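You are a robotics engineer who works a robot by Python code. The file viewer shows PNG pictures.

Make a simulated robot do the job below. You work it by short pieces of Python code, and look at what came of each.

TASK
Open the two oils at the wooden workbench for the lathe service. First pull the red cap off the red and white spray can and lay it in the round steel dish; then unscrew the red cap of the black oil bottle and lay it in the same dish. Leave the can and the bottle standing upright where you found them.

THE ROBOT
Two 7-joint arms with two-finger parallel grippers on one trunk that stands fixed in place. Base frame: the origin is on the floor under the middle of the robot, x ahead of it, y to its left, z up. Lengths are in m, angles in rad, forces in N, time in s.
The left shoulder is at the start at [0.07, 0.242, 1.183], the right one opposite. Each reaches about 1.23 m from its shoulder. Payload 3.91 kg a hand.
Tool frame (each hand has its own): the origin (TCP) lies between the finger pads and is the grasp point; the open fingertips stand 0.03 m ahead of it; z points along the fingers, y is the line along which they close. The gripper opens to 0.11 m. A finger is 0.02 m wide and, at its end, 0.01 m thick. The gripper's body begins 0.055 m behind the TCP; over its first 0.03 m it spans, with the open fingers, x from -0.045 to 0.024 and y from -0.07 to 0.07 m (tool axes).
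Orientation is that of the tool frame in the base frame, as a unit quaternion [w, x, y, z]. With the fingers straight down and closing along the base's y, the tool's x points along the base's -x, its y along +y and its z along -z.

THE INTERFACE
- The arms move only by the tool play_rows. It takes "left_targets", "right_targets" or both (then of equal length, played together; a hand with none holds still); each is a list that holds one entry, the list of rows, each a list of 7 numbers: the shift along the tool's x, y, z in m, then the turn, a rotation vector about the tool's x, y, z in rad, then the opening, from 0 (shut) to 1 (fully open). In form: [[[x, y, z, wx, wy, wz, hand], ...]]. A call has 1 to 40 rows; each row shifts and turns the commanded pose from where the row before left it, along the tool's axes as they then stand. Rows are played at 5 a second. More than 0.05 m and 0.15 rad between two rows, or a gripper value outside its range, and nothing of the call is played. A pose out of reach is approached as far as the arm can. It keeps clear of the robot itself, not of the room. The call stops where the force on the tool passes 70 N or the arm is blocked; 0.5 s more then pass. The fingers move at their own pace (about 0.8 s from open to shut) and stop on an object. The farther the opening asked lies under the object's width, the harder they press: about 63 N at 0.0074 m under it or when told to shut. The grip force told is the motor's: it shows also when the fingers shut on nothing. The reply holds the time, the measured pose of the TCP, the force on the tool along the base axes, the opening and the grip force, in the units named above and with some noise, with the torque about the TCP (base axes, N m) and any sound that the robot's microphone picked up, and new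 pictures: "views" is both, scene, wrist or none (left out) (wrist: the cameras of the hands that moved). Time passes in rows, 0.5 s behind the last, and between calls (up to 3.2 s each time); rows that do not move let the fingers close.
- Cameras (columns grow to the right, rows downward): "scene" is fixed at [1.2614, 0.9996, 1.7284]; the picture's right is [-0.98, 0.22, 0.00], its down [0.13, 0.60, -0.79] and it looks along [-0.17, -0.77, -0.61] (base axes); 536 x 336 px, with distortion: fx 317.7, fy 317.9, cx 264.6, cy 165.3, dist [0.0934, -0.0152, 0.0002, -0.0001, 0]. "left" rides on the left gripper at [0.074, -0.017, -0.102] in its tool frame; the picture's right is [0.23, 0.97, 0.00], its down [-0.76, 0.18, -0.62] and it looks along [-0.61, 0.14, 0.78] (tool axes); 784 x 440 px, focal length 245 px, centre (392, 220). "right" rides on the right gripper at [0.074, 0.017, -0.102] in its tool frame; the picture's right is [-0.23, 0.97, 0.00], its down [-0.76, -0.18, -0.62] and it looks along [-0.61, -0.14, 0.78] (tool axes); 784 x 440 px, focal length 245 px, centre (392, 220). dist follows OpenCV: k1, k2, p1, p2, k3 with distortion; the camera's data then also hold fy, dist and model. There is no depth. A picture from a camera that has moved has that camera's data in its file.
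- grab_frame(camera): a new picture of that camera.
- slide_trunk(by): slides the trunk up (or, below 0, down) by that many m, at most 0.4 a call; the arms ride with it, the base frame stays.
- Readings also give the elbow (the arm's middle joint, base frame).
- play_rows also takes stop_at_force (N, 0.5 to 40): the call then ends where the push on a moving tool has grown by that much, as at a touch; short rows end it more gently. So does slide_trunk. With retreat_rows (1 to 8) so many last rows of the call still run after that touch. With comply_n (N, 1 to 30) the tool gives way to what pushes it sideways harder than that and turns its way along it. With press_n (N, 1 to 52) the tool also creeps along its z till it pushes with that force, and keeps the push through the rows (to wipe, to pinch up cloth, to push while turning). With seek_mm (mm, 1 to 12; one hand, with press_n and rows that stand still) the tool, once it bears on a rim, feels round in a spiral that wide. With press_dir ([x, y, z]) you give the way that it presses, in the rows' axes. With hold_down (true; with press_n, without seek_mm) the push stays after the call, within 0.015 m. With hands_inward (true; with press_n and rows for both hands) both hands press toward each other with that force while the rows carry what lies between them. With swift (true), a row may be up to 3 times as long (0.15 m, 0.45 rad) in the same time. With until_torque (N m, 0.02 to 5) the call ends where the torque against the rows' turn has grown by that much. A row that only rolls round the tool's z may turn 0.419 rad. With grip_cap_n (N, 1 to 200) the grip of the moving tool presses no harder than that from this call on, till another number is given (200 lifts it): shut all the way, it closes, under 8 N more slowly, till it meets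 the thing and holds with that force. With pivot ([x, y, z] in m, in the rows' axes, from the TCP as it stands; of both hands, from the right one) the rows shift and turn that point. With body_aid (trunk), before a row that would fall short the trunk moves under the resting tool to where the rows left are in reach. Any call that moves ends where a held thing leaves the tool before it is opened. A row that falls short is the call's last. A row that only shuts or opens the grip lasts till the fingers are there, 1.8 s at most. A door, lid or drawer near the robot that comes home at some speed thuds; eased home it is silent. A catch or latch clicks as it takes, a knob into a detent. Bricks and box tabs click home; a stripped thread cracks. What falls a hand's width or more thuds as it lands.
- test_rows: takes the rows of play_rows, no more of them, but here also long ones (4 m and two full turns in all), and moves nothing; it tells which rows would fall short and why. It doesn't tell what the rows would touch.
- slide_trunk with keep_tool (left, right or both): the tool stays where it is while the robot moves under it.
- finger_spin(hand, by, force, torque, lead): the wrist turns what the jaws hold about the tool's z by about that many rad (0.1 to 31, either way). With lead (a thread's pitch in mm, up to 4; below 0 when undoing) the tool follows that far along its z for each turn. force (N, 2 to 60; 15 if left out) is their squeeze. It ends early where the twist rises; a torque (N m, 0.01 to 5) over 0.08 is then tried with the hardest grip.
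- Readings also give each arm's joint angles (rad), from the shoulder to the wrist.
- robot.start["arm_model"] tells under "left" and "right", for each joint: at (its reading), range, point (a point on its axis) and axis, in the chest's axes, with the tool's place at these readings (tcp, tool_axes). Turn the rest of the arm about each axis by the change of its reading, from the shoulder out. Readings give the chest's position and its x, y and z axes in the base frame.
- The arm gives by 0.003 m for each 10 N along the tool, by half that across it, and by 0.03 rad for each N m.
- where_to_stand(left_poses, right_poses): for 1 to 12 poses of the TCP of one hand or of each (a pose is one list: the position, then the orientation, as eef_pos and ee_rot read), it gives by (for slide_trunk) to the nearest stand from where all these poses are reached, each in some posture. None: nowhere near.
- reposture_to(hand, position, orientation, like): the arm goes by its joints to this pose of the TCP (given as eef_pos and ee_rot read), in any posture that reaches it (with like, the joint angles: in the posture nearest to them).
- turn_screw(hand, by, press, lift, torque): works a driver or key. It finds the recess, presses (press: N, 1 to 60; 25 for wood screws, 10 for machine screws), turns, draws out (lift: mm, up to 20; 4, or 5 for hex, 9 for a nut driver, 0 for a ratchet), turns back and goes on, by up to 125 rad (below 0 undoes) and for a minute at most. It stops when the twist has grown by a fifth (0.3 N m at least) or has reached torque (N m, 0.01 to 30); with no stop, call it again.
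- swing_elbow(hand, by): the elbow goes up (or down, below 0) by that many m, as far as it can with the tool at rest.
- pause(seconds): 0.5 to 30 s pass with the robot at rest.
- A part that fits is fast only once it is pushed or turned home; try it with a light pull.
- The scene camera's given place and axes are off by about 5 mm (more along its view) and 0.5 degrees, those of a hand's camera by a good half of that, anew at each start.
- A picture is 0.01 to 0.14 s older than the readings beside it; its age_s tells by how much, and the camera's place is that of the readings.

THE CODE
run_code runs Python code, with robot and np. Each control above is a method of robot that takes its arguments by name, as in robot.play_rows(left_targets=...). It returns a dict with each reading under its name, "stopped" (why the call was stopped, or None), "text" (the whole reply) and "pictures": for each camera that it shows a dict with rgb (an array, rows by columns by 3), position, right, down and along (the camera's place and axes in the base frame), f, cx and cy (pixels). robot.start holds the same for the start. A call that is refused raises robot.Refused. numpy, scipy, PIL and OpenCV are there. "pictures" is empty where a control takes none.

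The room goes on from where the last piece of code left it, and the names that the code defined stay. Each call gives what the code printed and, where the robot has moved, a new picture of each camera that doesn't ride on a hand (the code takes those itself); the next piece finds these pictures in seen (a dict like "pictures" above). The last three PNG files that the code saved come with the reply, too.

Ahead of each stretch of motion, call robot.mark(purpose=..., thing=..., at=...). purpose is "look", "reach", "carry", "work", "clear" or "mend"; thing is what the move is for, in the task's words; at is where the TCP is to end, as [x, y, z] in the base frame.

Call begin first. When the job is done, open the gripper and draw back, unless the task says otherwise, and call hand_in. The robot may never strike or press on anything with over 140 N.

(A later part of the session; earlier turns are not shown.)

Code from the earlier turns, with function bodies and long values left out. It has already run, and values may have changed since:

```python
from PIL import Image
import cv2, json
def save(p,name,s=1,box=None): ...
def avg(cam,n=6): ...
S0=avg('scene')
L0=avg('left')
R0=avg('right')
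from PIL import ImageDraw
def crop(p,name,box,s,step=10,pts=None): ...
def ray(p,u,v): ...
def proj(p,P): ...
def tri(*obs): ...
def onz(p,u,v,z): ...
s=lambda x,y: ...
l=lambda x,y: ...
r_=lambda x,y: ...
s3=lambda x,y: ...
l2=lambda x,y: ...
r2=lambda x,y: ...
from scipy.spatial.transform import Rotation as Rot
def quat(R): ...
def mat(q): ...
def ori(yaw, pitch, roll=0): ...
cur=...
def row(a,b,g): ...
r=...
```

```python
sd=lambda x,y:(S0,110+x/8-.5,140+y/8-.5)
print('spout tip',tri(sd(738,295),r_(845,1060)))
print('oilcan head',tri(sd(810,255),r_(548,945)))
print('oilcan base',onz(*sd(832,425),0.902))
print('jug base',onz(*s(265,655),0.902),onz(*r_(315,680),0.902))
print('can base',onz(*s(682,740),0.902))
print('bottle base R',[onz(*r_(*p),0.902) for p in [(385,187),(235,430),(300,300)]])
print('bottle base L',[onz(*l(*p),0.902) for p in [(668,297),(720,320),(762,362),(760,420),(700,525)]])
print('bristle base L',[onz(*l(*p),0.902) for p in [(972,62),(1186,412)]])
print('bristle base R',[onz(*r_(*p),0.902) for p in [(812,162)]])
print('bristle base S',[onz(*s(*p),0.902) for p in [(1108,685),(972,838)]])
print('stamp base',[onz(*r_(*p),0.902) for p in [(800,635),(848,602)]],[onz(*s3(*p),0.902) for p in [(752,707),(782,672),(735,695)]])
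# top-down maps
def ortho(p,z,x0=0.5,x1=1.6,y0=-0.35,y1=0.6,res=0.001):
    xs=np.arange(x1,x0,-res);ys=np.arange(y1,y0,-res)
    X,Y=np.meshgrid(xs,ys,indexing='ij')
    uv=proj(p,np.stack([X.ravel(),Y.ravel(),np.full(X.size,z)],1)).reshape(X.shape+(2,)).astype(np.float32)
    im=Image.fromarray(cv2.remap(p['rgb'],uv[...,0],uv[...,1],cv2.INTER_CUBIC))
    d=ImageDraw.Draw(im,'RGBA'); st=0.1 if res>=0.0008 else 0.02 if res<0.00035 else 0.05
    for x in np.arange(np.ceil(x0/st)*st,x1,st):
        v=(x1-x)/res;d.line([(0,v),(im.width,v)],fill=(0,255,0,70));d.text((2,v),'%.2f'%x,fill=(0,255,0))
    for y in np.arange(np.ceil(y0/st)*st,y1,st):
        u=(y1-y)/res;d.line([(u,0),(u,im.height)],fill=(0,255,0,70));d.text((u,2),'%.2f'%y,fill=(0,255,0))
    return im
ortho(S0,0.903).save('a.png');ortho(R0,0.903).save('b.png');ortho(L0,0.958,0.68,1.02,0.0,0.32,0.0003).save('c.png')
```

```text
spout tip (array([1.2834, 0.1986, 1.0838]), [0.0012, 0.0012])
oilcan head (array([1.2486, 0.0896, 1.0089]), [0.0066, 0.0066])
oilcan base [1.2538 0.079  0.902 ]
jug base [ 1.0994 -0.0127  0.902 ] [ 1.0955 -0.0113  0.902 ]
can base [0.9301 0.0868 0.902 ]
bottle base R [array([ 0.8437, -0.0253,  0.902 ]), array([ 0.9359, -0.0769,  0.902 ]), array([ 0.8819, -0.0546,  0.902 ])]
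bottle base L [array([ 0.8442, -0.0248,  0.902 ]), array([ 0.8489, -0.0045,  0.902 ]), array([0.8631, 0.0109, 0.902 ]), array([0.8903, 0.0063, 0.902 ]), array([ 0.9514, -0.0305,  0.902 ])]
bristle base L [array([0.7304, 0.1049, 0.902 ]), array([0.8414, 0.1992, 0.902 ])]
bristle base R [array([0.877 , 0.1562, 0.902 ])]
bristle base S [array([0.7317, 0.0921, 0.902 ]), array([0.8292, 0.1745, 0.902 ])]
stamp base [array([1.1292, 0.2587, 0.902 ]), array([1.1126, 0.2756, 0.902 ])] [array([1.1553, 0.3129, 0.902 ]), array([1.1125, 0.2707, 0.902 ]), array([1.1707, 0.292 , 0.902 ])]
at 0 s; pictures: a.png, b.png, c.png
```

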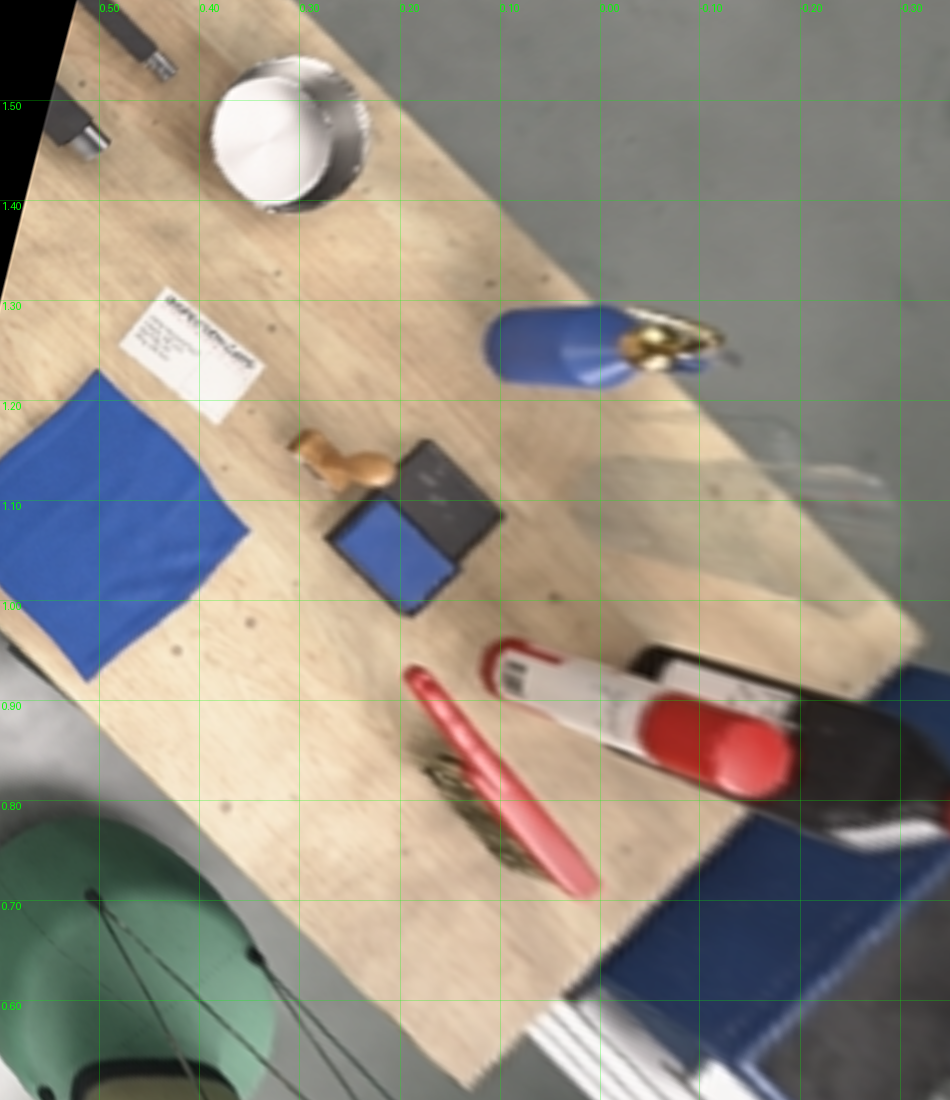

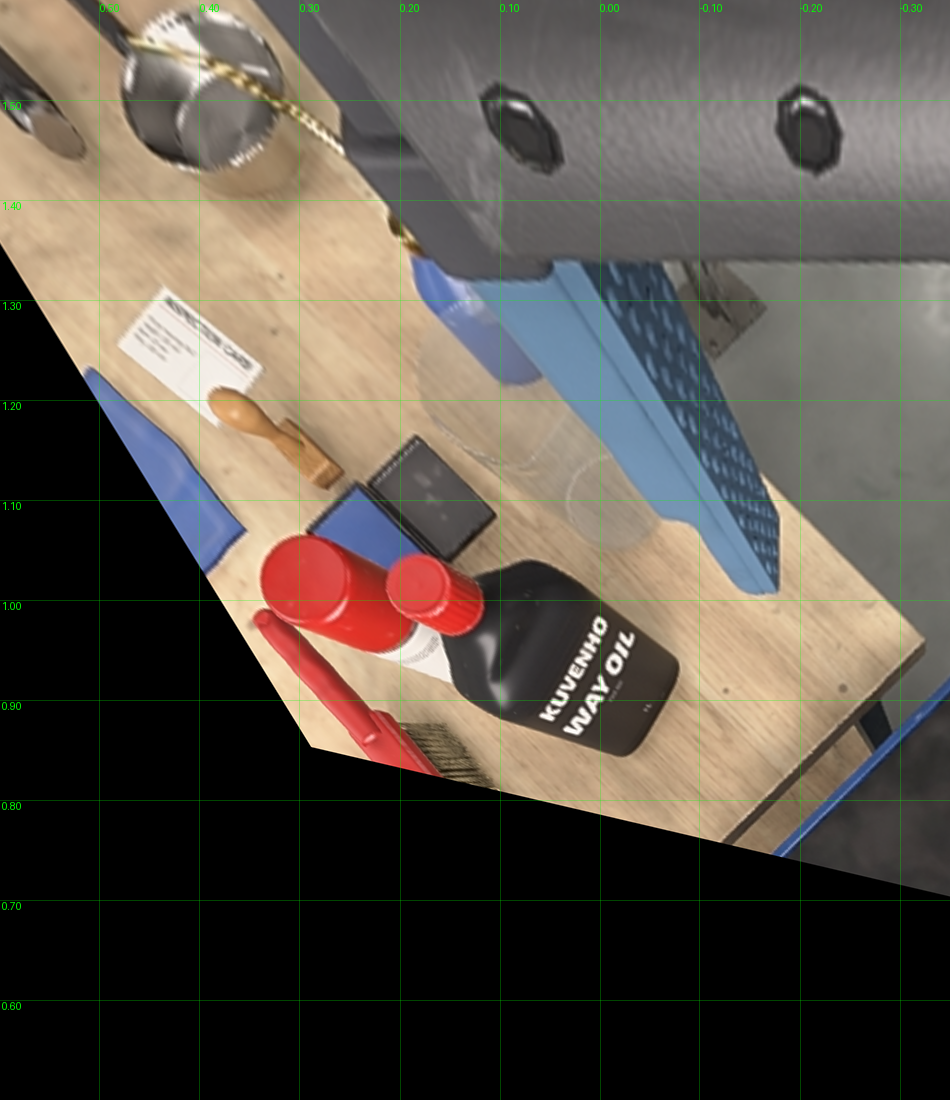

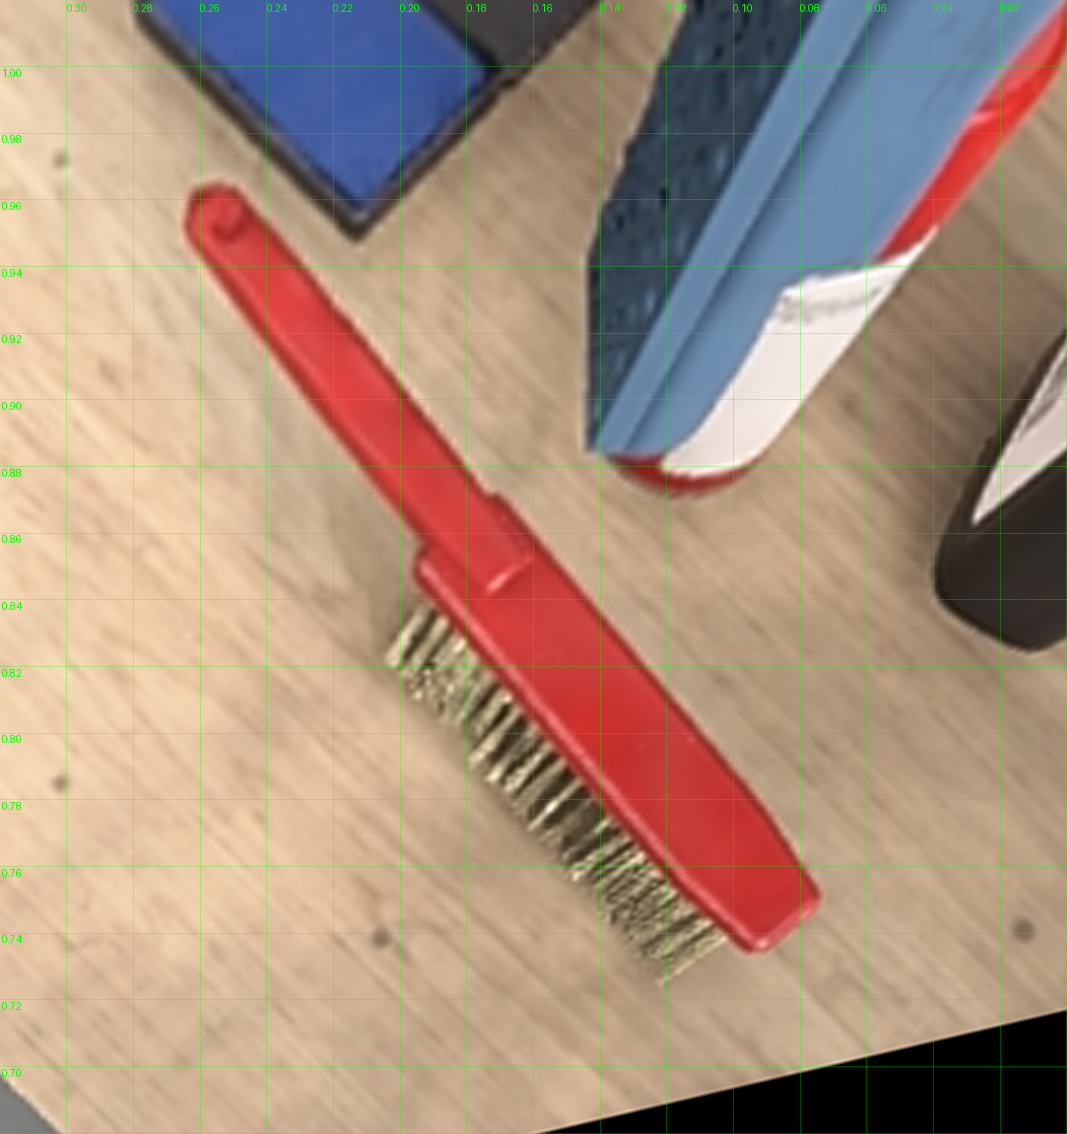

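```python
from scipy.interpolate import PchipInterpolator
from scipy.spatial.transform import Slerp
def P(p,yaw,pitch,roll=0): return (np.array(p,float),ori(yaw,pitch,roll))
def dense(poses,gs,blend=0.25,vl=0.04,va=0.13,nmin=2):
    # polyline through poses with rounded corners, eased at both ends
    d=[max(np.linalg.norm(b[0]-a[0])/vl,Rot.from_matrix(a[1].T@b[1]).magnitude()/va,0.3) for a,b in zip(poses[:-1],poses[1:])]
    t=np.r_[0,np.cumsum(d)];T=t[-1]
    tt=np.linspace(0,T,2001)
    pos=np.stack([np.interp(tt,t,[p[0][i] for p in poses]) for i in range(3)],1)
    q=Slerp(t,Rot.from_matrix([p[1] for p in poses]))(np.clip(tt,0,T)).as_quat()
    for i in range(1,len(q)):
        if q[i]@q[i-1]<0:q[i]*=-1
    g=np.interp(tt,t,gs);A=np.c_[pos,q,g]
    w=min(int(blend*6/T*2000),600)
    if len(poses)>2 and w>1:
        k=np.hanning(2*w+1);k/=k.sum()
        E=np.r_[2*A[0]-A[w:0:-1],A,2*A[-1]-A[-2:-w-2:-1]]
        A=np.stack([np.convolve(E[:,i],k,'valid') for i in range(8)],1)
    return A,T
def sample(A,n):
    v=np.ones(n)
    if n>=5: v[0]=v[-1]=0.35;v[1]=v[-2]=0.75
    elif n>=3: v[0]=v[-1]=0.6
    u=np.cumsum(v)/v.sum()*2000
    B=np.stack([np.interp(u,np.arange(2001),A[:,i]) for i in range(8)],1)
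    return [(b[:3],Rot.from_quat(b[3:7]).as_matrix()) for b in B],np.clip(B[:,7],0,1)
grip={'left':1.0,'right':1.0}
def plan(spec,vl=0.04,va=0.135,blend=0.3,n=None):
    D={}
    for h,w in spec.items():
        poses=[cur[h]]+[x[0] for x in w];gs=[grip[h]]+[x[1] for x in w]
        D[h]=dense(poses,gs,blend,vl,va)
    if n is None: n=int(np.ceil(max(d[1] for d in D.values())+1.8))
    out={}
    for h in D:
        ps,gs=sample(D[h][0],n);a=cur[h];rows=[]
        for b,g in zip(ps,gs): rows.append([float(x) for x in row(a,b,g)]);a=b
        out[h]=(rows,ps,gs)
    return out
def test(spec):
    kw={}
    for h,w in spec.items():
        a=cur[h];rows=[]
        for b,g in w: rows.append([float(x) for x in row(a,b,g)]);a=b
        kw[h+'_targets']=[rows]
    print(robot.test_rows(**kw)['text'])
last=dict(robot.start)
def show(r,hs=('left','right')):
    print('t',r.get('time_s'),'stopped',r['stopped'],{k:v for k,v in r.items() if 'sound' in k or 'heard' in k})
    for h in hs:
        e=np.array(r[h+'_eef_pos'])-cur[h][0];ea=Rot.from_matrix(cur[h][1].T@mat(r[h+'_ee_rot'])).magnitude()
        print(h,r[h+'_eef_pos'],'err',e.round(4),round(ea,3),'F',r[h+'_force'],'T',r[h+'_wrist_torque'],'gap',r[h+'_finger_gap'],r[h+'_grasp_force'],'\n  q',r[h+'_joint angles'],'elbow',r[h+'_elbow'])
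def go(spec,vl=0.04,va=0.135,blend=0.3,n=None,**kw):
    global last
    pl=plan(spec,vl,va,blend,n);N=len(next(iter(pl.values()))[0])
    for i in range(0,N,40):
        r=robot.play_rows(**{h+'_targets':[pl[h][0][i:i+40]] for h in pl},**kw)
        j=min(i+40,N)-1
        for h in pl: cur[h]=pl[h][1][j];grip[h]=float(pl[h][2][j])
        last=r
        if r['stopped']: break
    print(N,'rows');show(r,list(pl))
    if r['stopped']:
        print(r['text'])
        for h in pl: cur[h]=(np.array(r[h+'_eef_pos']),mat(r[h+'_ee_rot']))
    return r
G=[0.771,0.108,0.948]
for sg in (1,-1):
  test({'left':[(P([0.76,0.10,1.04],39,40),.7),(P(G,39,40),.7),(P([0.771,0.12,1.10],39,40),0),(P([0.85,0.28,1.2],20,25,sg*60),0),(P([1.05,0.32,1.22],10,10,sg*120),0),(P([1.25,0.305,1.17],4,3,180),0),(P([1.255,0.305,1.10],4,3,180),0),(P([1.04,0.26,1.10],-15,3,180),0)]})
```

```text
left hand would fall short: row 5, 6, 7, 8 (row 5: joint 3, 7 at its end (1 is at the shoulder); short by 0.026 m and 0.157 rad; another posture of the arm reaches the last pose; with body_aid the robot looks for a place from which the rows are in reach)
left hand would fall short: row 6, 7, 8 (row 6: joint 5 at its end (1 is at the shoulder); short by 0.085 m and 0.436 rad; another posture of the arm reaches the last pose; with body_aid the robot looks for a place from which the rows are in reach)
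at 0 s; pictures: scene
```

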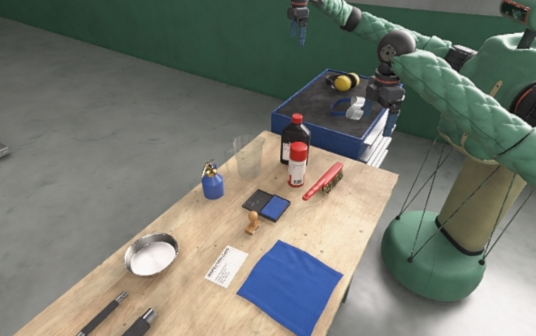

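```python
from scipy.optimize import least_squares
AM=robot.start['arm_model']
chest=[np.array(robot.start['chest position']),np.array(robot.start['chest axes']).T]
def fk(h,q,dz=0):
    m=AM[h];R=np.eye(3);t=np.zeros(3);pts=[]
    for i in range(7):
        p=np.array(m['point'][i]);a=np.array(m['axis'][i]);a=a/np.linalg.norm(a)
        pts.append(R@p+t)
        Ri=Rot.from_rotvec(a*(q[i]-m['at'][i])).as_matrix()
        t=t+R@(p-Ri@p);R=R@Ri
    c,C=chest;c=c+[0,0,dz]
    return C@(R@np.array(m['tcp'])+t)+c, C@R@np.array(m['tool_axes']).T,[C@p+c for p in pts]
for h in ('left','right'):
    p,R,pts=fk(h,robot.start[h+'_joint angles']);print(p,R.round(3),pts[3],pts[5])
def ik(h,pose,q0,ez=None,dz=0,w=0.01):
    rg=np.array(AM[h]['range']);q0=np.clip(q0,rg[:,0]+1e-3,rg[:,1]-1e-3)
    def f(q):
        p,R,pts=fk(h,q,dz)
        return np.r_[(p-pose[0])*10,Rot.from_matrix(pose[1].T@R).as_rotvec()*2,(q-q0)*w,[] if ez is None else [(pts[3][2]-ez)*0.3]]
    s_=least_squares(f,q0,bounds=(rg[:,0],rg[:,1]));p,R,pts=fk(h,s_.x,dz)
    return s_.x,np.linalg.norm(s_.fun[:6])/10,pts[3]
def allik(h,pose,ez,dz=0,n=10):
    rg=np.array(AM[h]['range']);rs=np.random.RandomState(0);sol=[]
    for i in range(n):
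        q0=np.r_[1.5,0.6,-1.2,1.3,rs.uniform(rg[4:,0],rg[4:,1])]
        q,e,el=ik(h,pose,q0,ez,dz,0.001)
        if e<0.003 and not any(np.abs(q-x).max()<0.4 for x in sol): sol.append(q);print('   ',q.round(2),el.round(2))
for nm,po in [('grasp',P(G,39,40)),('grasp up',P(G,39,40,180)),('rake up',P([1.255,0.305,1.10],4,3,180)),('rake down',P([1.255,0.305,1.10],4,3,0)),('end up',P([1.04,0.26,1.10],-15,3,180)),('dish up',P([1.23,0.23,.95],5,42,180)),('dish dn',P([1.23,0.23,.95],5,42,0)),('cap up',P([.93,0.09,1.065],-80,45,180)),('cap dn',P([.93,0.09,1.065],-80,45,0)),('bcap',P([.9,-0.033,1.125],0,90,0))]:
    print(nm);allik('left',po,1.15)
```

```text
[0.74443819 0.26651446 1.27711041] [[-1.    -0.     0.009]
 [-0.     1.     0.   ]
 [-0.009  0.    -1.   ]] [0.45954256 0.61431213 1.24502897] [0.74275607 0.26647283 1.46712776]
[ 0.80022672 -0.35441916  1.34278559] [[-1.    -0.     0.01 ]
 [-0.     1.    -0.001]
 [-0.01  -0.001 -1.   ]] [ 0.4379528  -0.6202449   1.30920961] [ 0.79834991 -0.35435645  1.53280306]
grasp
    [ 1.51  0.56 -1.73  1.97  0.69 -1.86  2.04] [0.55 0.5  1.15]
    [ 1.51  0.56 -1.73  1.97 -2.45  1.86 -1.1 ] [0.55 0.5  1.15]
    [ 0.58  0.13 -0.58  1.97  2.71  2.01 -2.21] [0.39 0.3  0.75]
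grasp up
    [ 1.51  0.56 -1.73  1.97 -2.45  1.86  2.04] [0.55 0.5  1.15]
    [ 1.51  0.56 -1.73  1.97  0.69 -1.86 -1.1 ] [0.55 0.5  1.15]
    [ 0.58  0.13 -0.58  1.97  2.71  2.01  0.93] [0.39 0.3  0.75]
rake up
    [ 1.51  0.39 -1.61  0.72 -0.05 -0.4  -1.49] [0.58 0.42 1.15]
rake down
    [ 1.51  0.39 -1.6   0.72 -0.05 -0.4   1.65] [0.58 0.42 1.15]
end up
    [ 1.49  0.83 -1.59  1.56 -0.09 -0.47 -1.51] [0.46 0.61 1.15]
    [ 0.74  0.22 -0.11  1.56  0.49 -0.76  3.  ] [0.45 0.35 0.82]
    [ 1.04  0.72 -0.9   1.56 -2.86  0.51  0.84] [0.45 0.58 0.99]
    [ 1.75  0.79 -1.98  1.56  2.86  0.51  2.06] [0.47 0.6  1.24]
dish up
    [ 1.53  0.21 -1.82  0.51 -1.83  0.66  0.63] [0.61 0.32 1.15]
    [ 1.53  0.21 -1.81  0.51  1.31 -0.66 -2.51] [0.61 0.32 1.15]
    [ 1.53 -0.26  1.81  0.51  1.58  0.59 -0.27] [0.6  0.14 1.15]
dish dn
    [ 1.53  0.21 -1.81  0.51  1.31 -0.66  0.63] [0.61 0.32 1.15]
    [ 1.53  0.21 -1.82  0.51 -1.83  0.66 -2.51] [0.61 0.32 1.15]
    [ 1.53 -0.26  1.81  0.51  1.57  0.59  2.87] [0.6  0.14 1.15]
cap up
    [ 1.49  0.65 -1.4   1.42 -1.16  1.06 -0.74] [0.52 0.54 1.15]
    [ 1.49  0.65 -1.4   1.42  1.99 -1.06  2.4 ] [0.52 0.54 1.15]
cap dn
    [ 1.49  0.65 -1.4   1.42 -1.16  1.06  2.4 ] [0.52 0.54 1.15]
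    [ 1.49  0.65 -1.4   1.42  1.99 -1.06 -0.74] [0.52 0.54 1.15]
bcap
    [ 1.48  0.23 -1.15  1.26  1.35 -1.92  0.97] [0.6  0.33 1.15]
    [ 1.48  0.23 -1.15  1.26 -1.79  1.92 -2.17] [0.6  0.33 1.15]
at 0 s; pictures: none, as the robot has not moved
```

```python
chest=[np.array([0.0245,-0.0005,1.1815]),Rot.from_rotvec([0,0.0194,0]).as_matrix()]
print(fk('left',robot.start['left_joint angles'])[0],fk('right',robot.start['right_joint angles'])[0])
for pit,yw in [(12,0),(12,-6),(15,0),(15,-6)]:
  print(pit,yw)
  W=[(P([0.76,0.10,1.04],39,36),.7),(P(G,39,36),.7),(P([0.771,0.12,1.10],39,36),0),(P([0.85,0.28,1.2],15,28,-60),0),(P([1.05,0.33,1.22],0,20,-120),0),(P([1.26,0.325,1.17],yw,pit,180),0),(P([1.27,0.325,1.11],yw,pit,180),0),(P([1.06,0.27,1.11],-22,pit,180),0)]
  test({'left':W})
q=np.array(robot.start['left_joint angles'])
for w in W:
    q,e,el=ik('left',w[0],q,1.15);print(q.round(2),round(e,4),el.round(2))
```

```text
[0.75758233 0.26639903 1.27002176] [ 0.81385947 -0.35452566  1.33536594]
12 0
every row is in reach
12 -6
every row is in reach
15 0
every row is in reach
15 -6
every row is in reach
[ 1.58  0.56 -1.63  2.04 -2.43  2.01 -1.15] 0.0001 [0.56 0.5  1.18]
[ 1.53  0.55 -1.75  2.   -2.51  1.91 -1.07] 0.0 [0.56 0.5  1.15]
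[ 1.64  0.59 -1.58  2.04 -2.38  2.01 -1.22] 0.0002 [0.55 0.51 1.21]
[ 1.46  0.91 -1.2   2.02 -2.57  1.53 -0.86] 0.0 [0.44 0.65 1.15]
[ 1.46  0.81 -1.19  1.53 -2.52  0.93 -0.17] 0.0 [0.48 0.61 1.15]
[ 1.48  0.42 -1.15  0.71 -2.23  0.46  0.32] 0.0 [0.59 0.43 1.15]
[ 1.5   0.4  -1.37  0.64 -2.13  0.32  0.4 ] 0.0 [0.59 0.42 1.15]
[ 1.48  0.83 -1.47  1.5  -2.39  0.4   0.78] 0.0 [0.47 0.62 1.15]
at 0 s; pictures: scene
```

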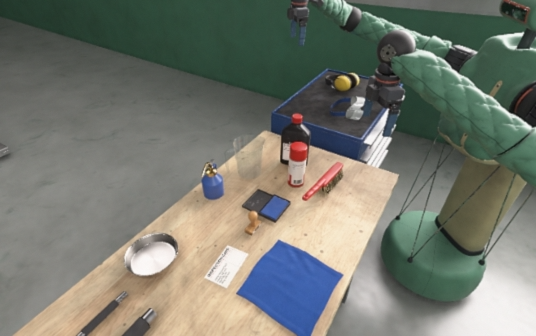

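```python
robot.mark(purpose='reach',thing='wire brush, to draw the round steel dish into reach',at=G)
r=go({'left':[(P([0.755,0.095,1.015],39,36),.65)]})
L1=avg('left',3);S1=avg('scene',4);R1=avg('right',3)
save(L1,'a.png',2);save(S1,'b.png',3)
ortho(L1,0.958,0.68,1.02,0.0,0.32,0.0003).save('c.png')
print(r['text'])
```

```text
11 rows
t 3.5 stopped None {}
left [0.7546, 0.0938, 1.0158] err [-0.0004 -0.0012  0.0008] 0.007 F [-0.2, 0.0, -0.2] T [-0.02, -0.02, 0.01] gap 0.0729 0.1 
  q [1.815, 0.497, -1.946, 2.047, -2.264, 1.827, -0.934] elbow [0.5516, 0.4701, 1.2892]
time_s: 3.5
left_eef_pos: [0.7546, 0.0938, 1.0158]
left_ee_rot: [0.431, -0.297, 0.838, 0.152]
left_force: [-0.2, 0.0, -0.2]
left_wrist_torque: [-0.02, -0.02, 0.01]
left_finger_gap: 0.0729
left_grasp_force: 0.1
left_joint angles: [1.815, 0.497, -1.946, 2.047, -2.264, 1.827, -0.934]
left_elbow: [0.5516, 0.4701, 1.2892]
right_eef_pos: [0.8135, -0.3569, 1.3338]
right_ee_rot: [0.0, 0.0, 1.0, 0.0]
right_force: [-0.6, 0.3, 0.9]
right_wrist_torque: [0.0, -0.03, -0.02]
right_finger_gap: 0.1101
right_grasp_force: 0.0
right_joint angles: [1.881, 0.836, -1.363, 1.489, -1.388, 2.016, -2.426]
right_elbow: [0.4361, -0.6203, 1.3069]
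left joints allow a turn about the tool's z of: [2.269, -4.189]
trunk travel left (down, up): [-0.628, 0.312]
chest position: [0.0123, -0.0027, 1.1818]
chest axes: [[0.9999, -0.0001, -0.0103], [0.0001, 1.0, 0.0018], [0.0103, -0.0018, 0.9999]]
at 3 s; pictures: scene, a.png, b.png, c.png
```

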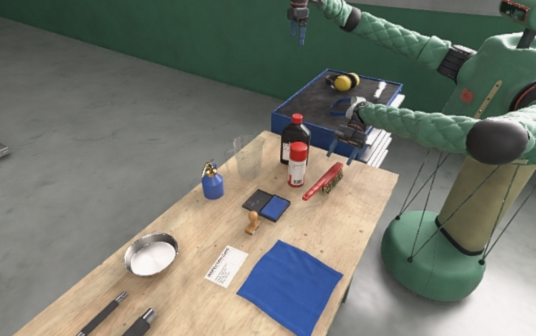

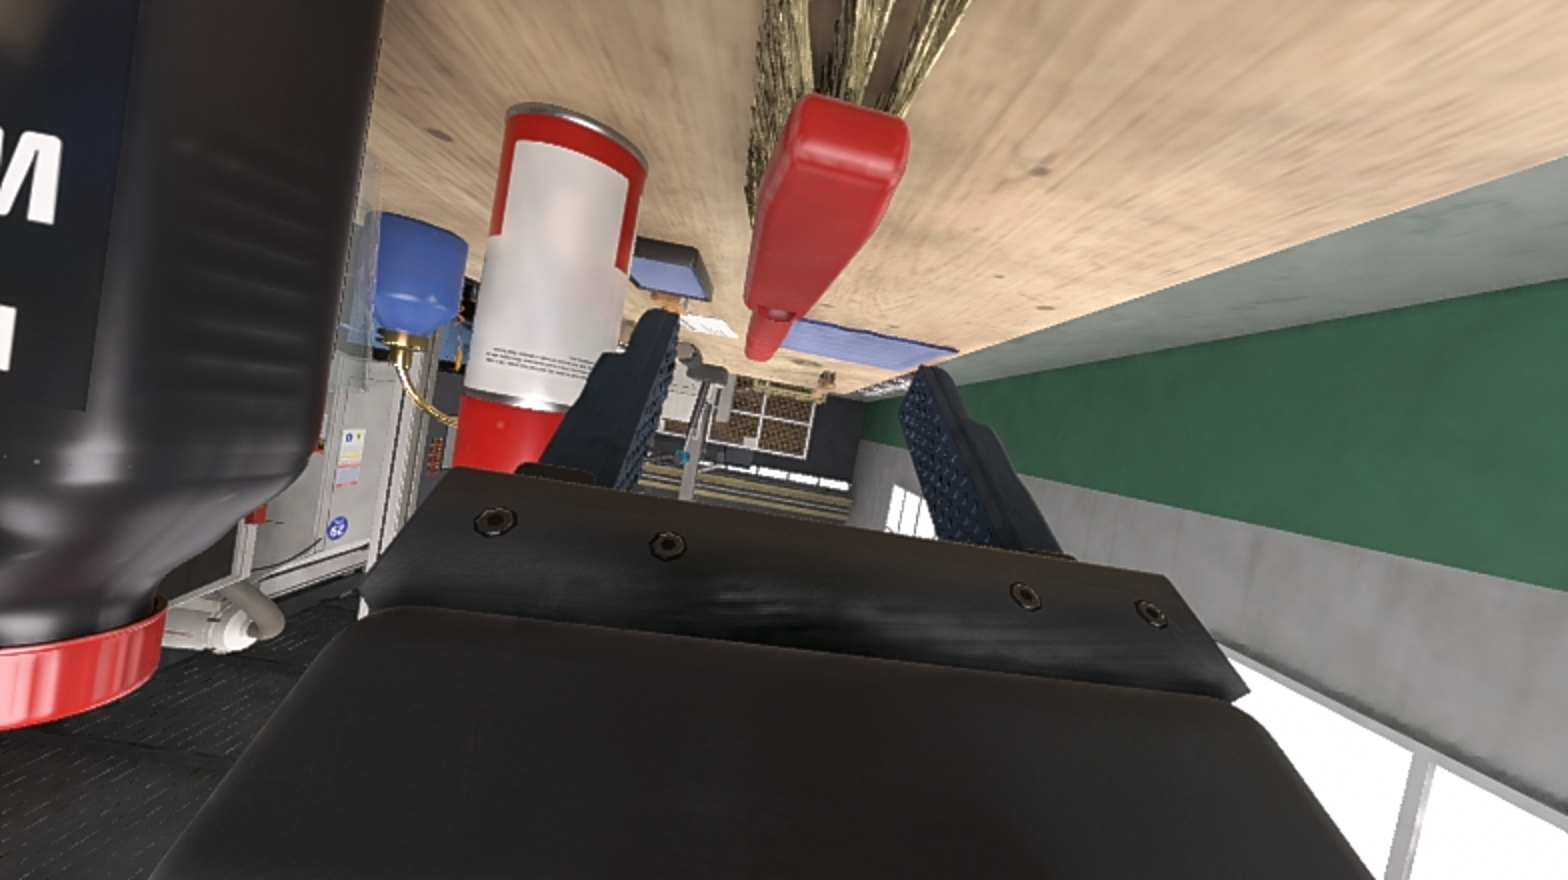

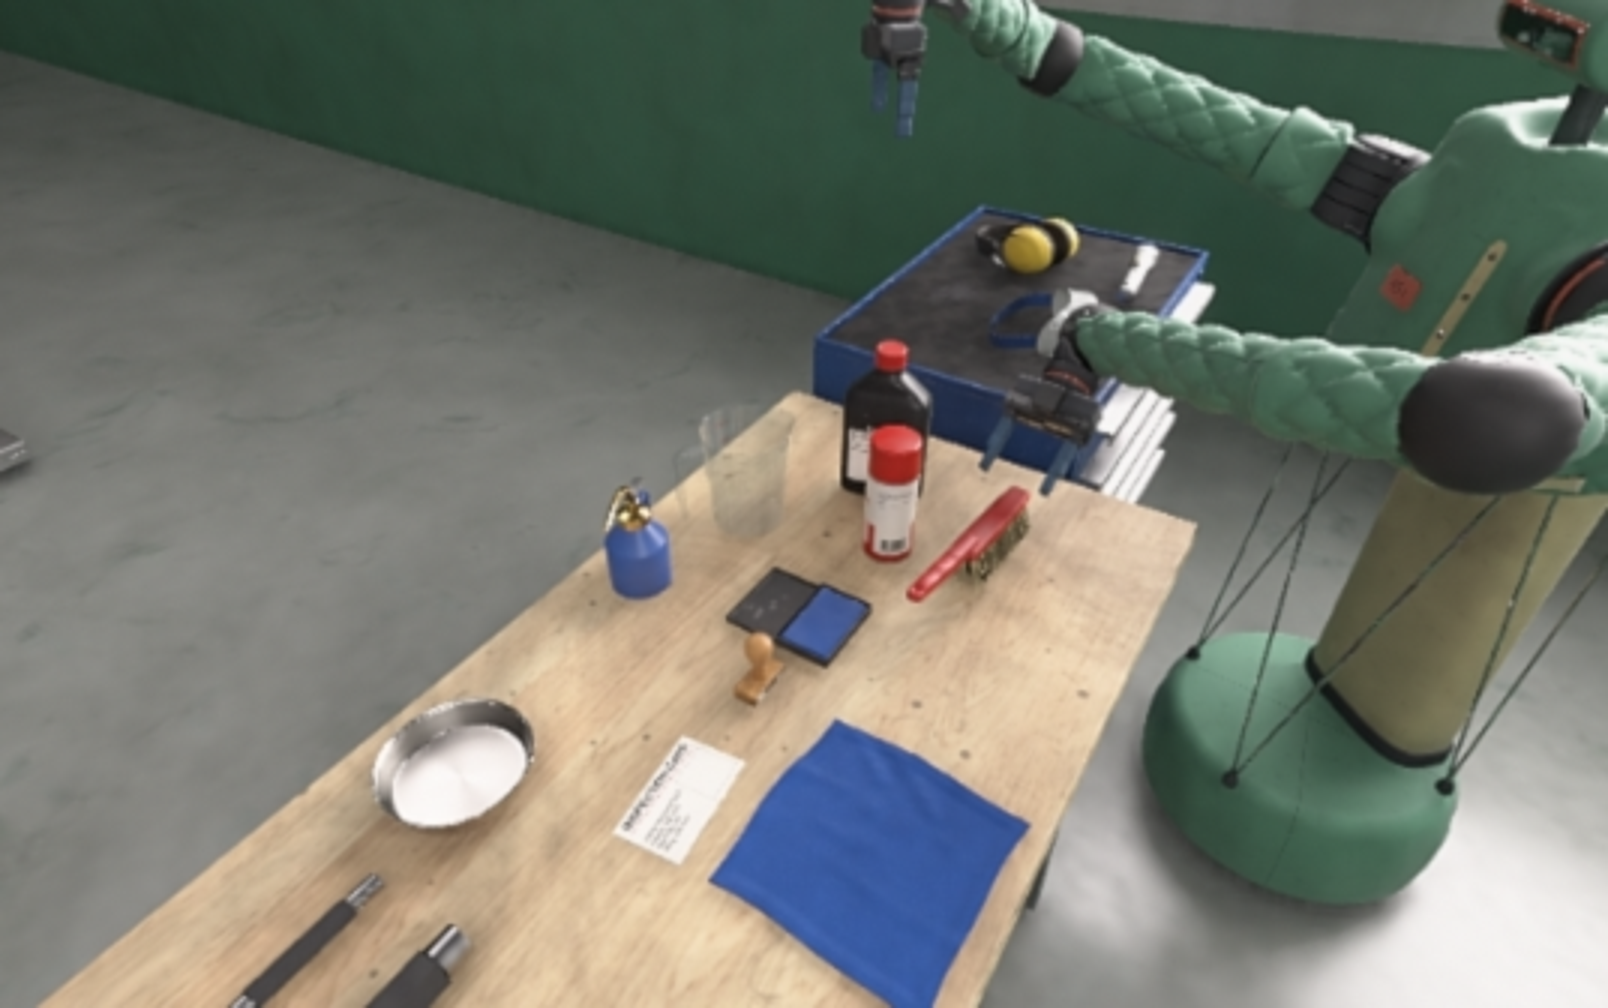

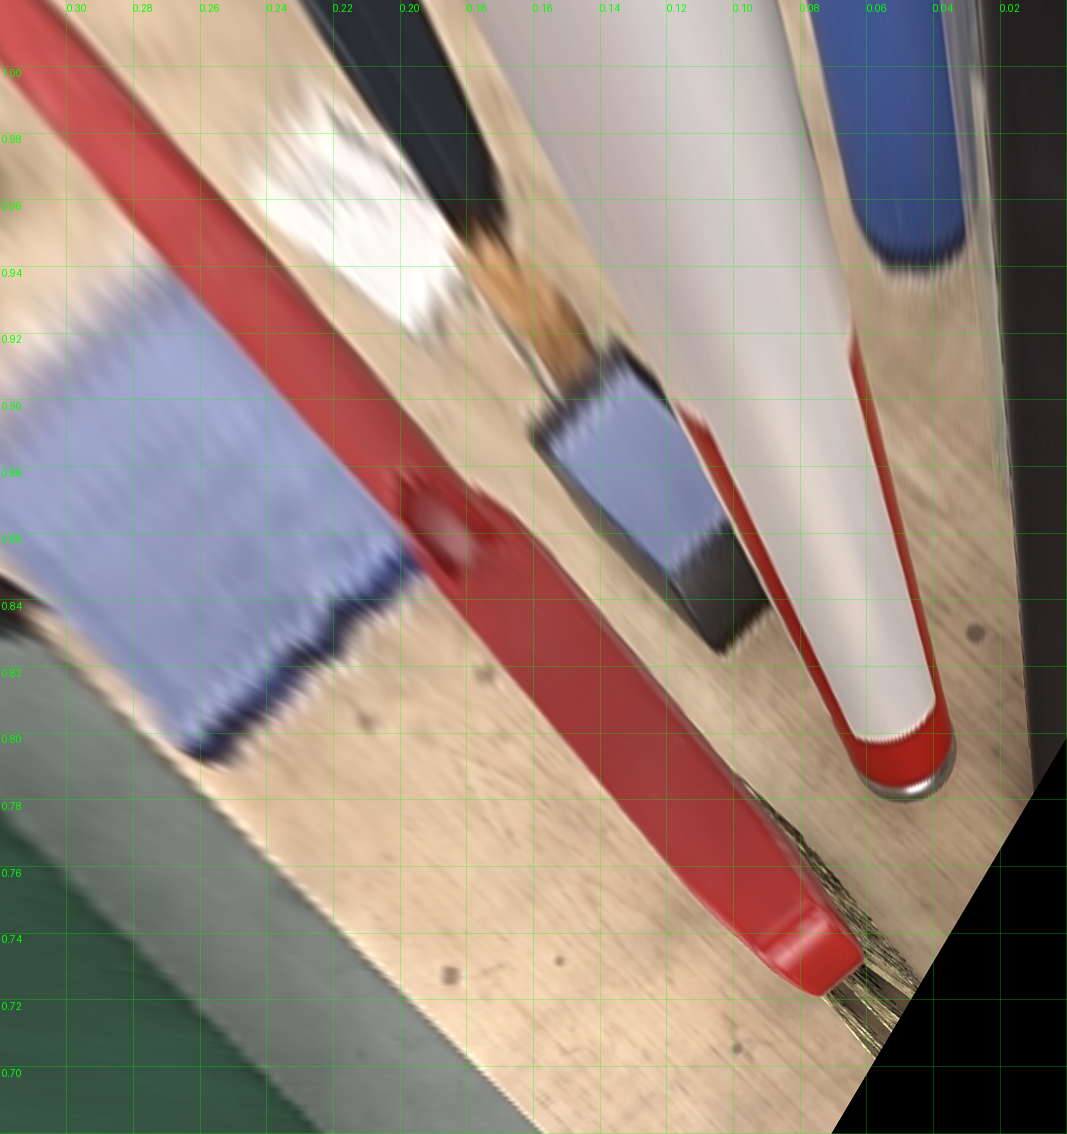

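```python
l1=lambda x,y:(L1,x/2-.5,y/2-.5)
print('end top',tri(l1(842,170),l(857,92)))
print('end L/R',tri(l1(895,180),l(878,78)),tri(l1(795,157),l(836,108)))
print('bump',tri(l1(777,316),l(1090,449),r_(1036,72)))
print('tip',tri(l1(758,360),l(1255,705),r_(1135,322)))
print('knot',tri(l1(1039,171),l2(893,234)),tri(l1(439,134),s(500,703)))
print('cloth',tri(l1(958,351),s3(1029,825)))
# can: tangent rays
def circ(c,r,z,n=60): a=np.linspace(0,2*np.pi,n,endpoint=False);return np.c_[c[0]+r*np.cos(a),c[1]+r*np.sin(a),np.full(n,z)]
def ldist(o,c):
    p,d=ray(*o);d=d[:2]/np.linalg.norm(d[:2]);v=c-p[:2];return abs(d[0]*v[1]-d[1]*v[0])
ob=[l1(503,140),l1(464,385),l1(645,190),l1(619,340),s(630,500),s(781,500),s(612,730),s(757,720),r_(760,272),r_(890,292),r_(820,495),l(820,572),l(890,503)]
sol=least_squares(lambda x:[ldist(o,x[:2])-x[2] for o in ob],[.93,.088,.028]);print(sol.x,sol.fun.round(4))
CAN=sol.x
def zcyl(o,c,r):
    p,d=ray(*o);a=d[:2]@d[:2];v=p[:2]-c[:2];b=v@d[:2];t=(-b-np.sqrt(max(0,b*b-a*(v@v-r*r))))/a;return (p+t*d).round(4)
print('base',zcyl(l1(580,113),CAN,CAN[2]),'cap bottom',zcyl(l1(535,411),CAN,CAN[2]),zcyl(s(700,553),CAN,CAN[2]),zcyl(r_(840,335),CAN,CAN[2]))
print('spout',[onz(*l1(400,365),1.02)],proj(L1,[1.2834,0.1986,1.0838])*2)
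```

```text
end top (array([0.7422, 0.0838, 0.9575]), [0.0001, 0.0001])
end L/R (array([0.7353, 0.0918, 0.9575]), [0.0016, 0.0016]) (array([0.7489, 0.0759, 0.9571]), [0.0002, 0.0002])
bump (array([0.8468, 0.1695, 0.9627]), [0.0021, 0.0018, 0.003])
tip (array([0.9502, 0.2554, 0.9698]), [0.0032, 0.0013, 0.0034])
knot (array([0.8209, 0.4082, 0.7779]), [0.0043, 0.0043]) (array([1.0018, 0.0502, 0.9017]), [0.0043, 0.0043])
cloth (array([0.9166, 0.5141, 0.9022]), [0.0026, 0.0026])
[0.93174685 0.0970509  0.03247079] [-0.0018 -0.0021  0.0023  0.0023 -0.0017 -0.0019  0.0002 -0.0029 -0.0012
 -0.0012  0.0018  0.0033  0.0031]
base [0.9015 0.0852 0.8979] cap bottom [0.9009 0.087  1.03  ] [0.9433 0.1274 1.0374] [0.9066 0.0765 1.0269]
spout [array([0.912 , 0.0388, 1.02  ])] [[505.2517529  430.02459635]]
at 3 s; pictures: none, as the robot has not moved
```

```python
bd=np.array([np.cos(np.radians(39.4)),np.sin(np.radians(39.4)),0])
G=np.array([0.7425,0.0832,0.951])+0.04*bd
robot.mark(purpose='reach',thing='wire brush',at=G.tolist())
r=go({'left':[(P(G,39.4,36),.62)]},vl=0.02)
def setgrip(h,g,n=1,**kw):
    global last
    r=robot.play_rows(**{h+'_targets':[[[0,0,0,0,0,0,g]]*n]},**kw);grip[h]=g;last=r;show(r,[h]);return r
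if not r['stopped'] and np.linalg.norm(r['left_force'])<4:
    L2=avg('left',2)
    r=setgrip('left',0)
L3=avg('left',2);S3=avg('scene',3)
save(L3,'a.png',2);crop(S3,'b.png',(260,100,400,220),8)
```

```text
6 rows
t 5.1 stopped None {}
left [0.7745, 0.1089, 0.9531] err [0.0011 0.0003 0.0021] 0.009 F [0.5, 0.2, -0.1] T [-0.01, -0.01, -0.01] gap 0.0699 0.0 
  q [1.773, 0.485, -2.032, 1.995, -2.321, 1.758, -0.894] elbow [0.5567, 0.4669, 1.2689]
t 6.0 stopped None {}
left [0.7744, 0.1087, 0.9529] err [0.001  0.0001 0.0019] 0.006 F [0.1, 0.4, 0.2] T [-0.08, 0.03, 0.03] gap 0.036 63.4 
  q [1.773, 0.485, -2.03, 1.995, -2.318, 1.756, -0.895] elbow [0.5548, 0.4654, 1.2648]
at 6 s; pictures: scene, a.png, b.png
```

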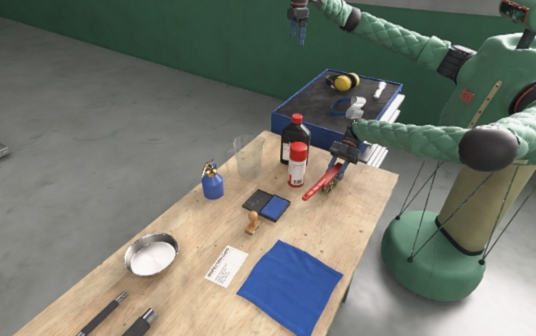

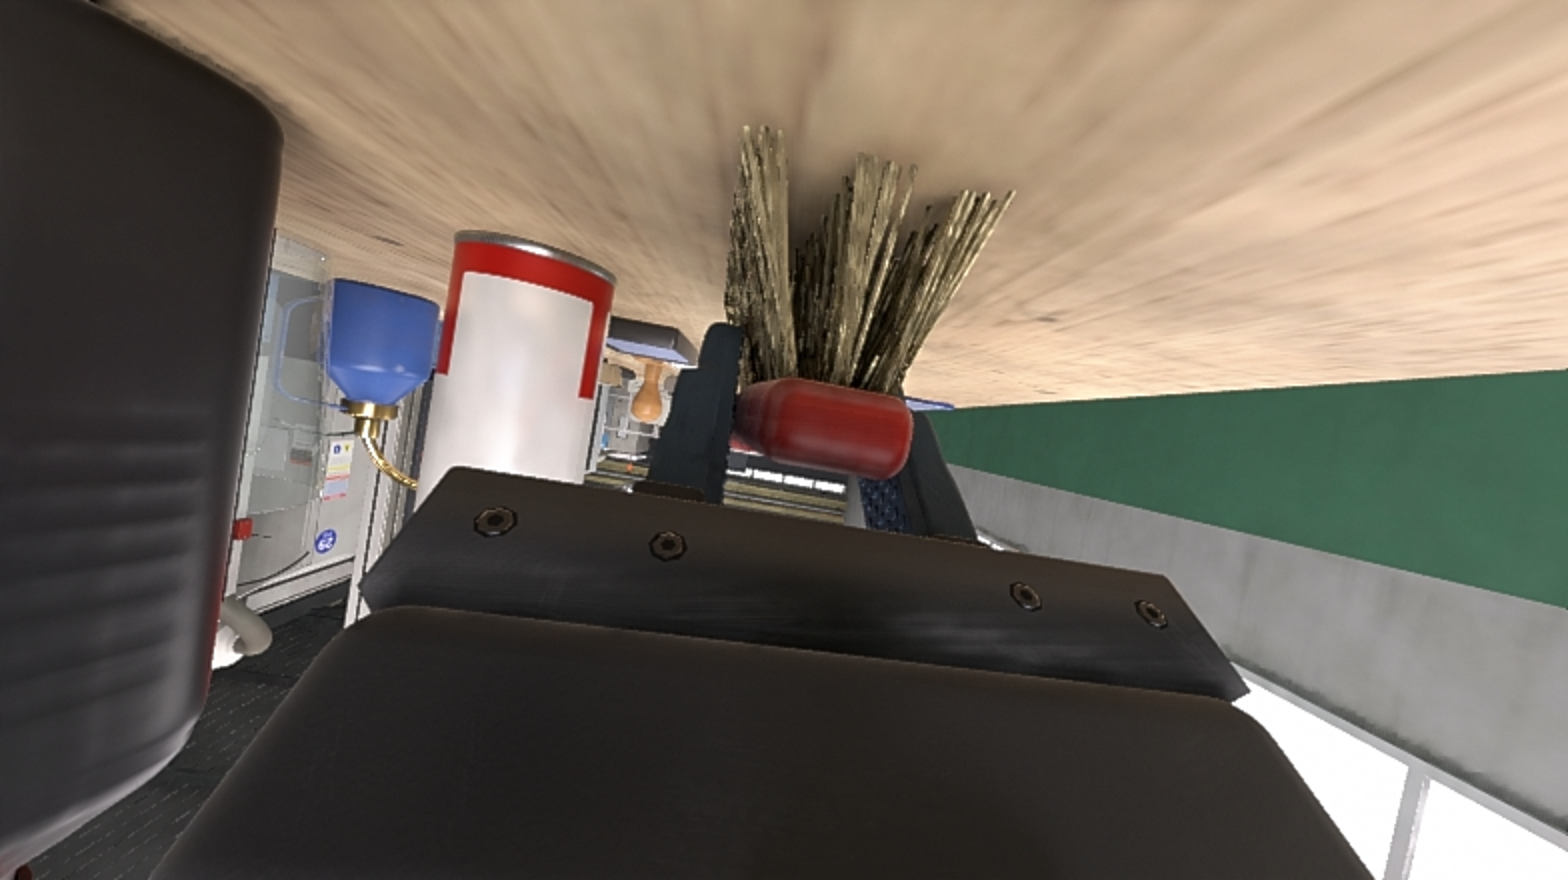

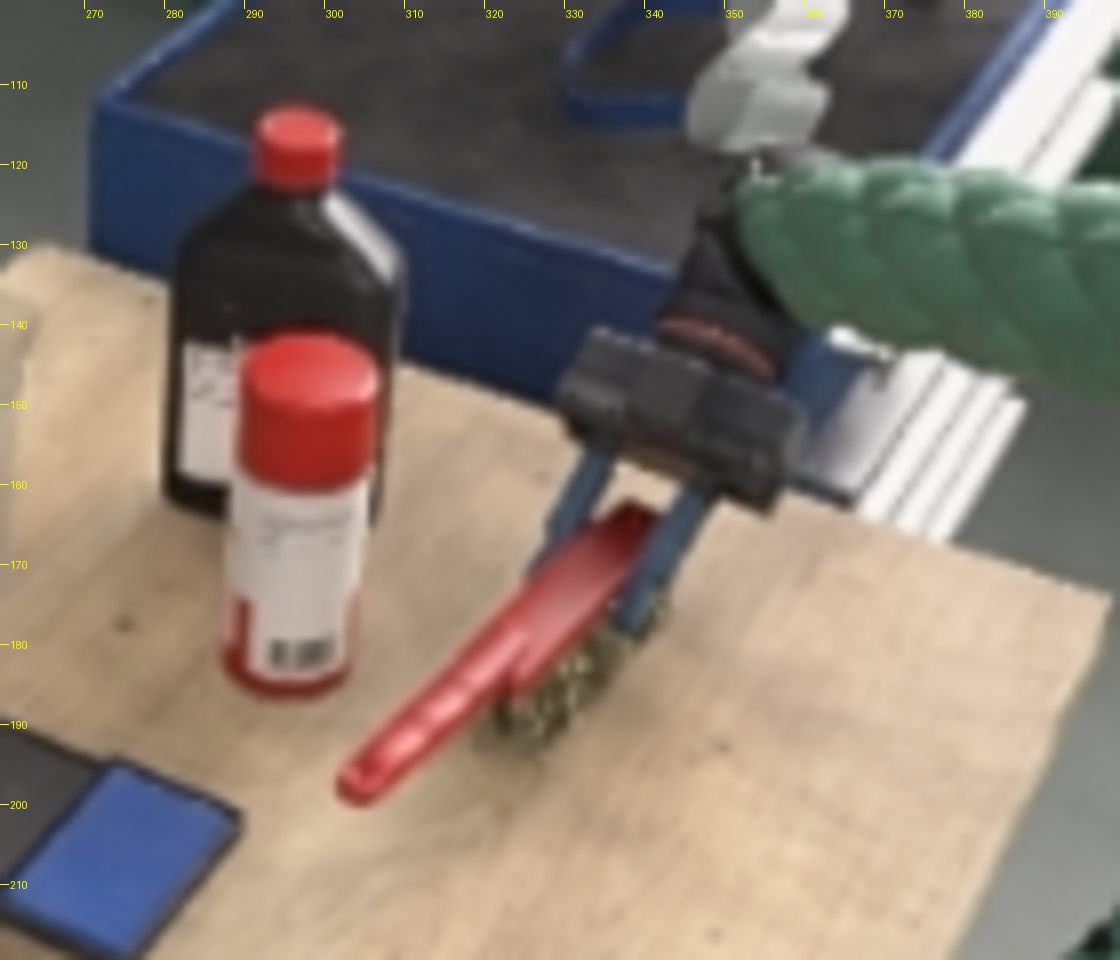

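```python
GB=(np.array(last['left_eef_pos']),mat(last['left_ee_rot']));GBc=cur['left']
TIP=GB[1].T@(np.array([0.957,0.259,0.965])-GB[0]);print(TIP)
def PT(tip,yaw,pitch,roll,off=None):
    R=ori(yaw,pitch,roll);return (np.array(tip)-R@(TIP if off is None else off),R)
W=[(P(G+[0,0.003,0.07],39.4,36),0),(P([0.80,0.22,1.13],22,30,-35),0),(P([1.03,0.34,1.19],0,20,-115),0),(PT([1.39,0.325,1.03],-2,13,-172),0),(PT([1.42,0.32,0.975],-2,12,180),0)]
test({'left':W+[(PT([1.42,0.32,0.912],-2,12,180),0),(PT([1.2,0.21,0.912],-20,14,180),0)]})
pl=plan({'left':W})['left']
for p in pl[1]: print(p[0].round(3),(p[0]+p[1]@TIP).round(3))
print(np.abs(pl[0]).max(0))
```

```text
[-0.14813768 -0.00024355  0.18475505]
every row is in reach
[0.773 0.109 0.965] [0.956 0.259 0.976]
[0.774 0.112 0.994] [0.957 0.262 1.006]
[0.777 0.124 1.029] [0.958 0.276 1.041]
[0.783 0.149 1.058] [0.962 0.303 1.071]
[0.789 0.177 1.086] [0.966 0.333 1.099]
[0.797 0.203 1.113] [0.972 0.363 1.125]
[0.812 0.224 1.13 ] [0.983 0.388 1.136]
[0.835 0.238 1.139] [1.001 0.406 1.132]
[0.859 0.251 1.145] [1.021 0.422 1.123]
[0.883 0.263 1.152] [1.042 0.435 1.114]
[0.907 0.276 1.158] [1.063 0.446 1.105]
[0.931 0.288 1.164] [1.085 0.455 1.097]
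[0.955 0.301 1.17 ] [1.107 0.463 1.088]
[0.979 0.313 1.177] [1.131 0.468 1.081]
[1.003 0.326 1.183] [1.155 0.472 1.074]
[1.028 0.335 1.189] [1.18  0.471 1.067]
[1.056 0.336 1.193] [1.206 0.46  1.058]
[1.085 0.332 1.196] [1.232 0.443 1.048]
[1.113 0.328 1.2  ] [1.259 0.424 1.04 ]
[1.142 0.324 1.203] [1.287 0.403 1.034]
[1.171 0.32  1.206] [1.316 0.381 1.03 ]
[1.2   0.315 1.21 ] [1.345 0.359 1.028]
[1.227 0.313 1.209] [1.374 0.338 1.025]
[1.25  0.315 1.193] [1.399 0.325 1.009]
[1.264 0.322 1.17 ] [1.413 0.321 0.987]
[1.27  0.325 1.158] [1.42  0.32  0.975]
[0.03812956 0.01742192 0.02699236 0.07049164 0.03257293 0.13340345
 0.        ]
at 6 s; pictures: scene
```

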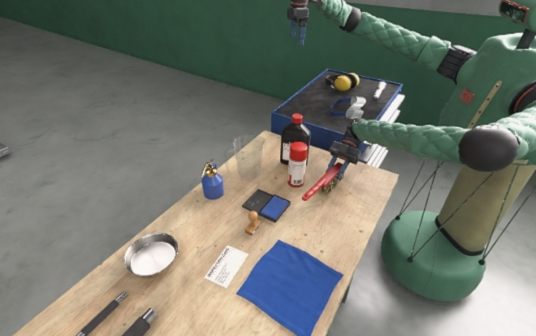

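```python
robot.mark(purpose='carry',thing='wire brush, handle over the round steel dish',at=W[-1][0][0].tolist())
r=go({'left':W})
L4=avg('left',3);S4=avg('scene',4);R4=avg('right',3)
save(L4,'a.png',2);save(S4,'b.png',3)
def meas(h): return (np.array(last[h+'_eef_pos']),mat(last[h+'_ee_rot']))
M4=meas('left');tp=M4[0]+M4[1]@TIP;print(tp,proj(S4,tp)*3,proj(L4,tp)*2,proj(R4,tp))
crop(R4,'c.png',(600,180,784,330),6,20,proj(R4,tp))
```

```text
26 rows
t 11.7 stopped None {}
left [1.2696, 0.3255, 1.1598] err [-0.0006  0.0005  0.0015] 0.009 F [1.6, 0.5, -2.3] T [0.01, 0.1, -0.02] gap 0.036 62.8 
  q [1.464, 0.4, -1.15, 0.7, -2.461, 0.414, 0.534] elbow [0.5805, 0.4219, 1.1418]
[1.41987606 0.32048161 0.97684869] [[486.45481386 709.67686814]] [[739.78833228 427.71050316]] [[679.3526124  261.33012815]]
at 12 s; pictures: scene, a.png, b.png, c.png
```

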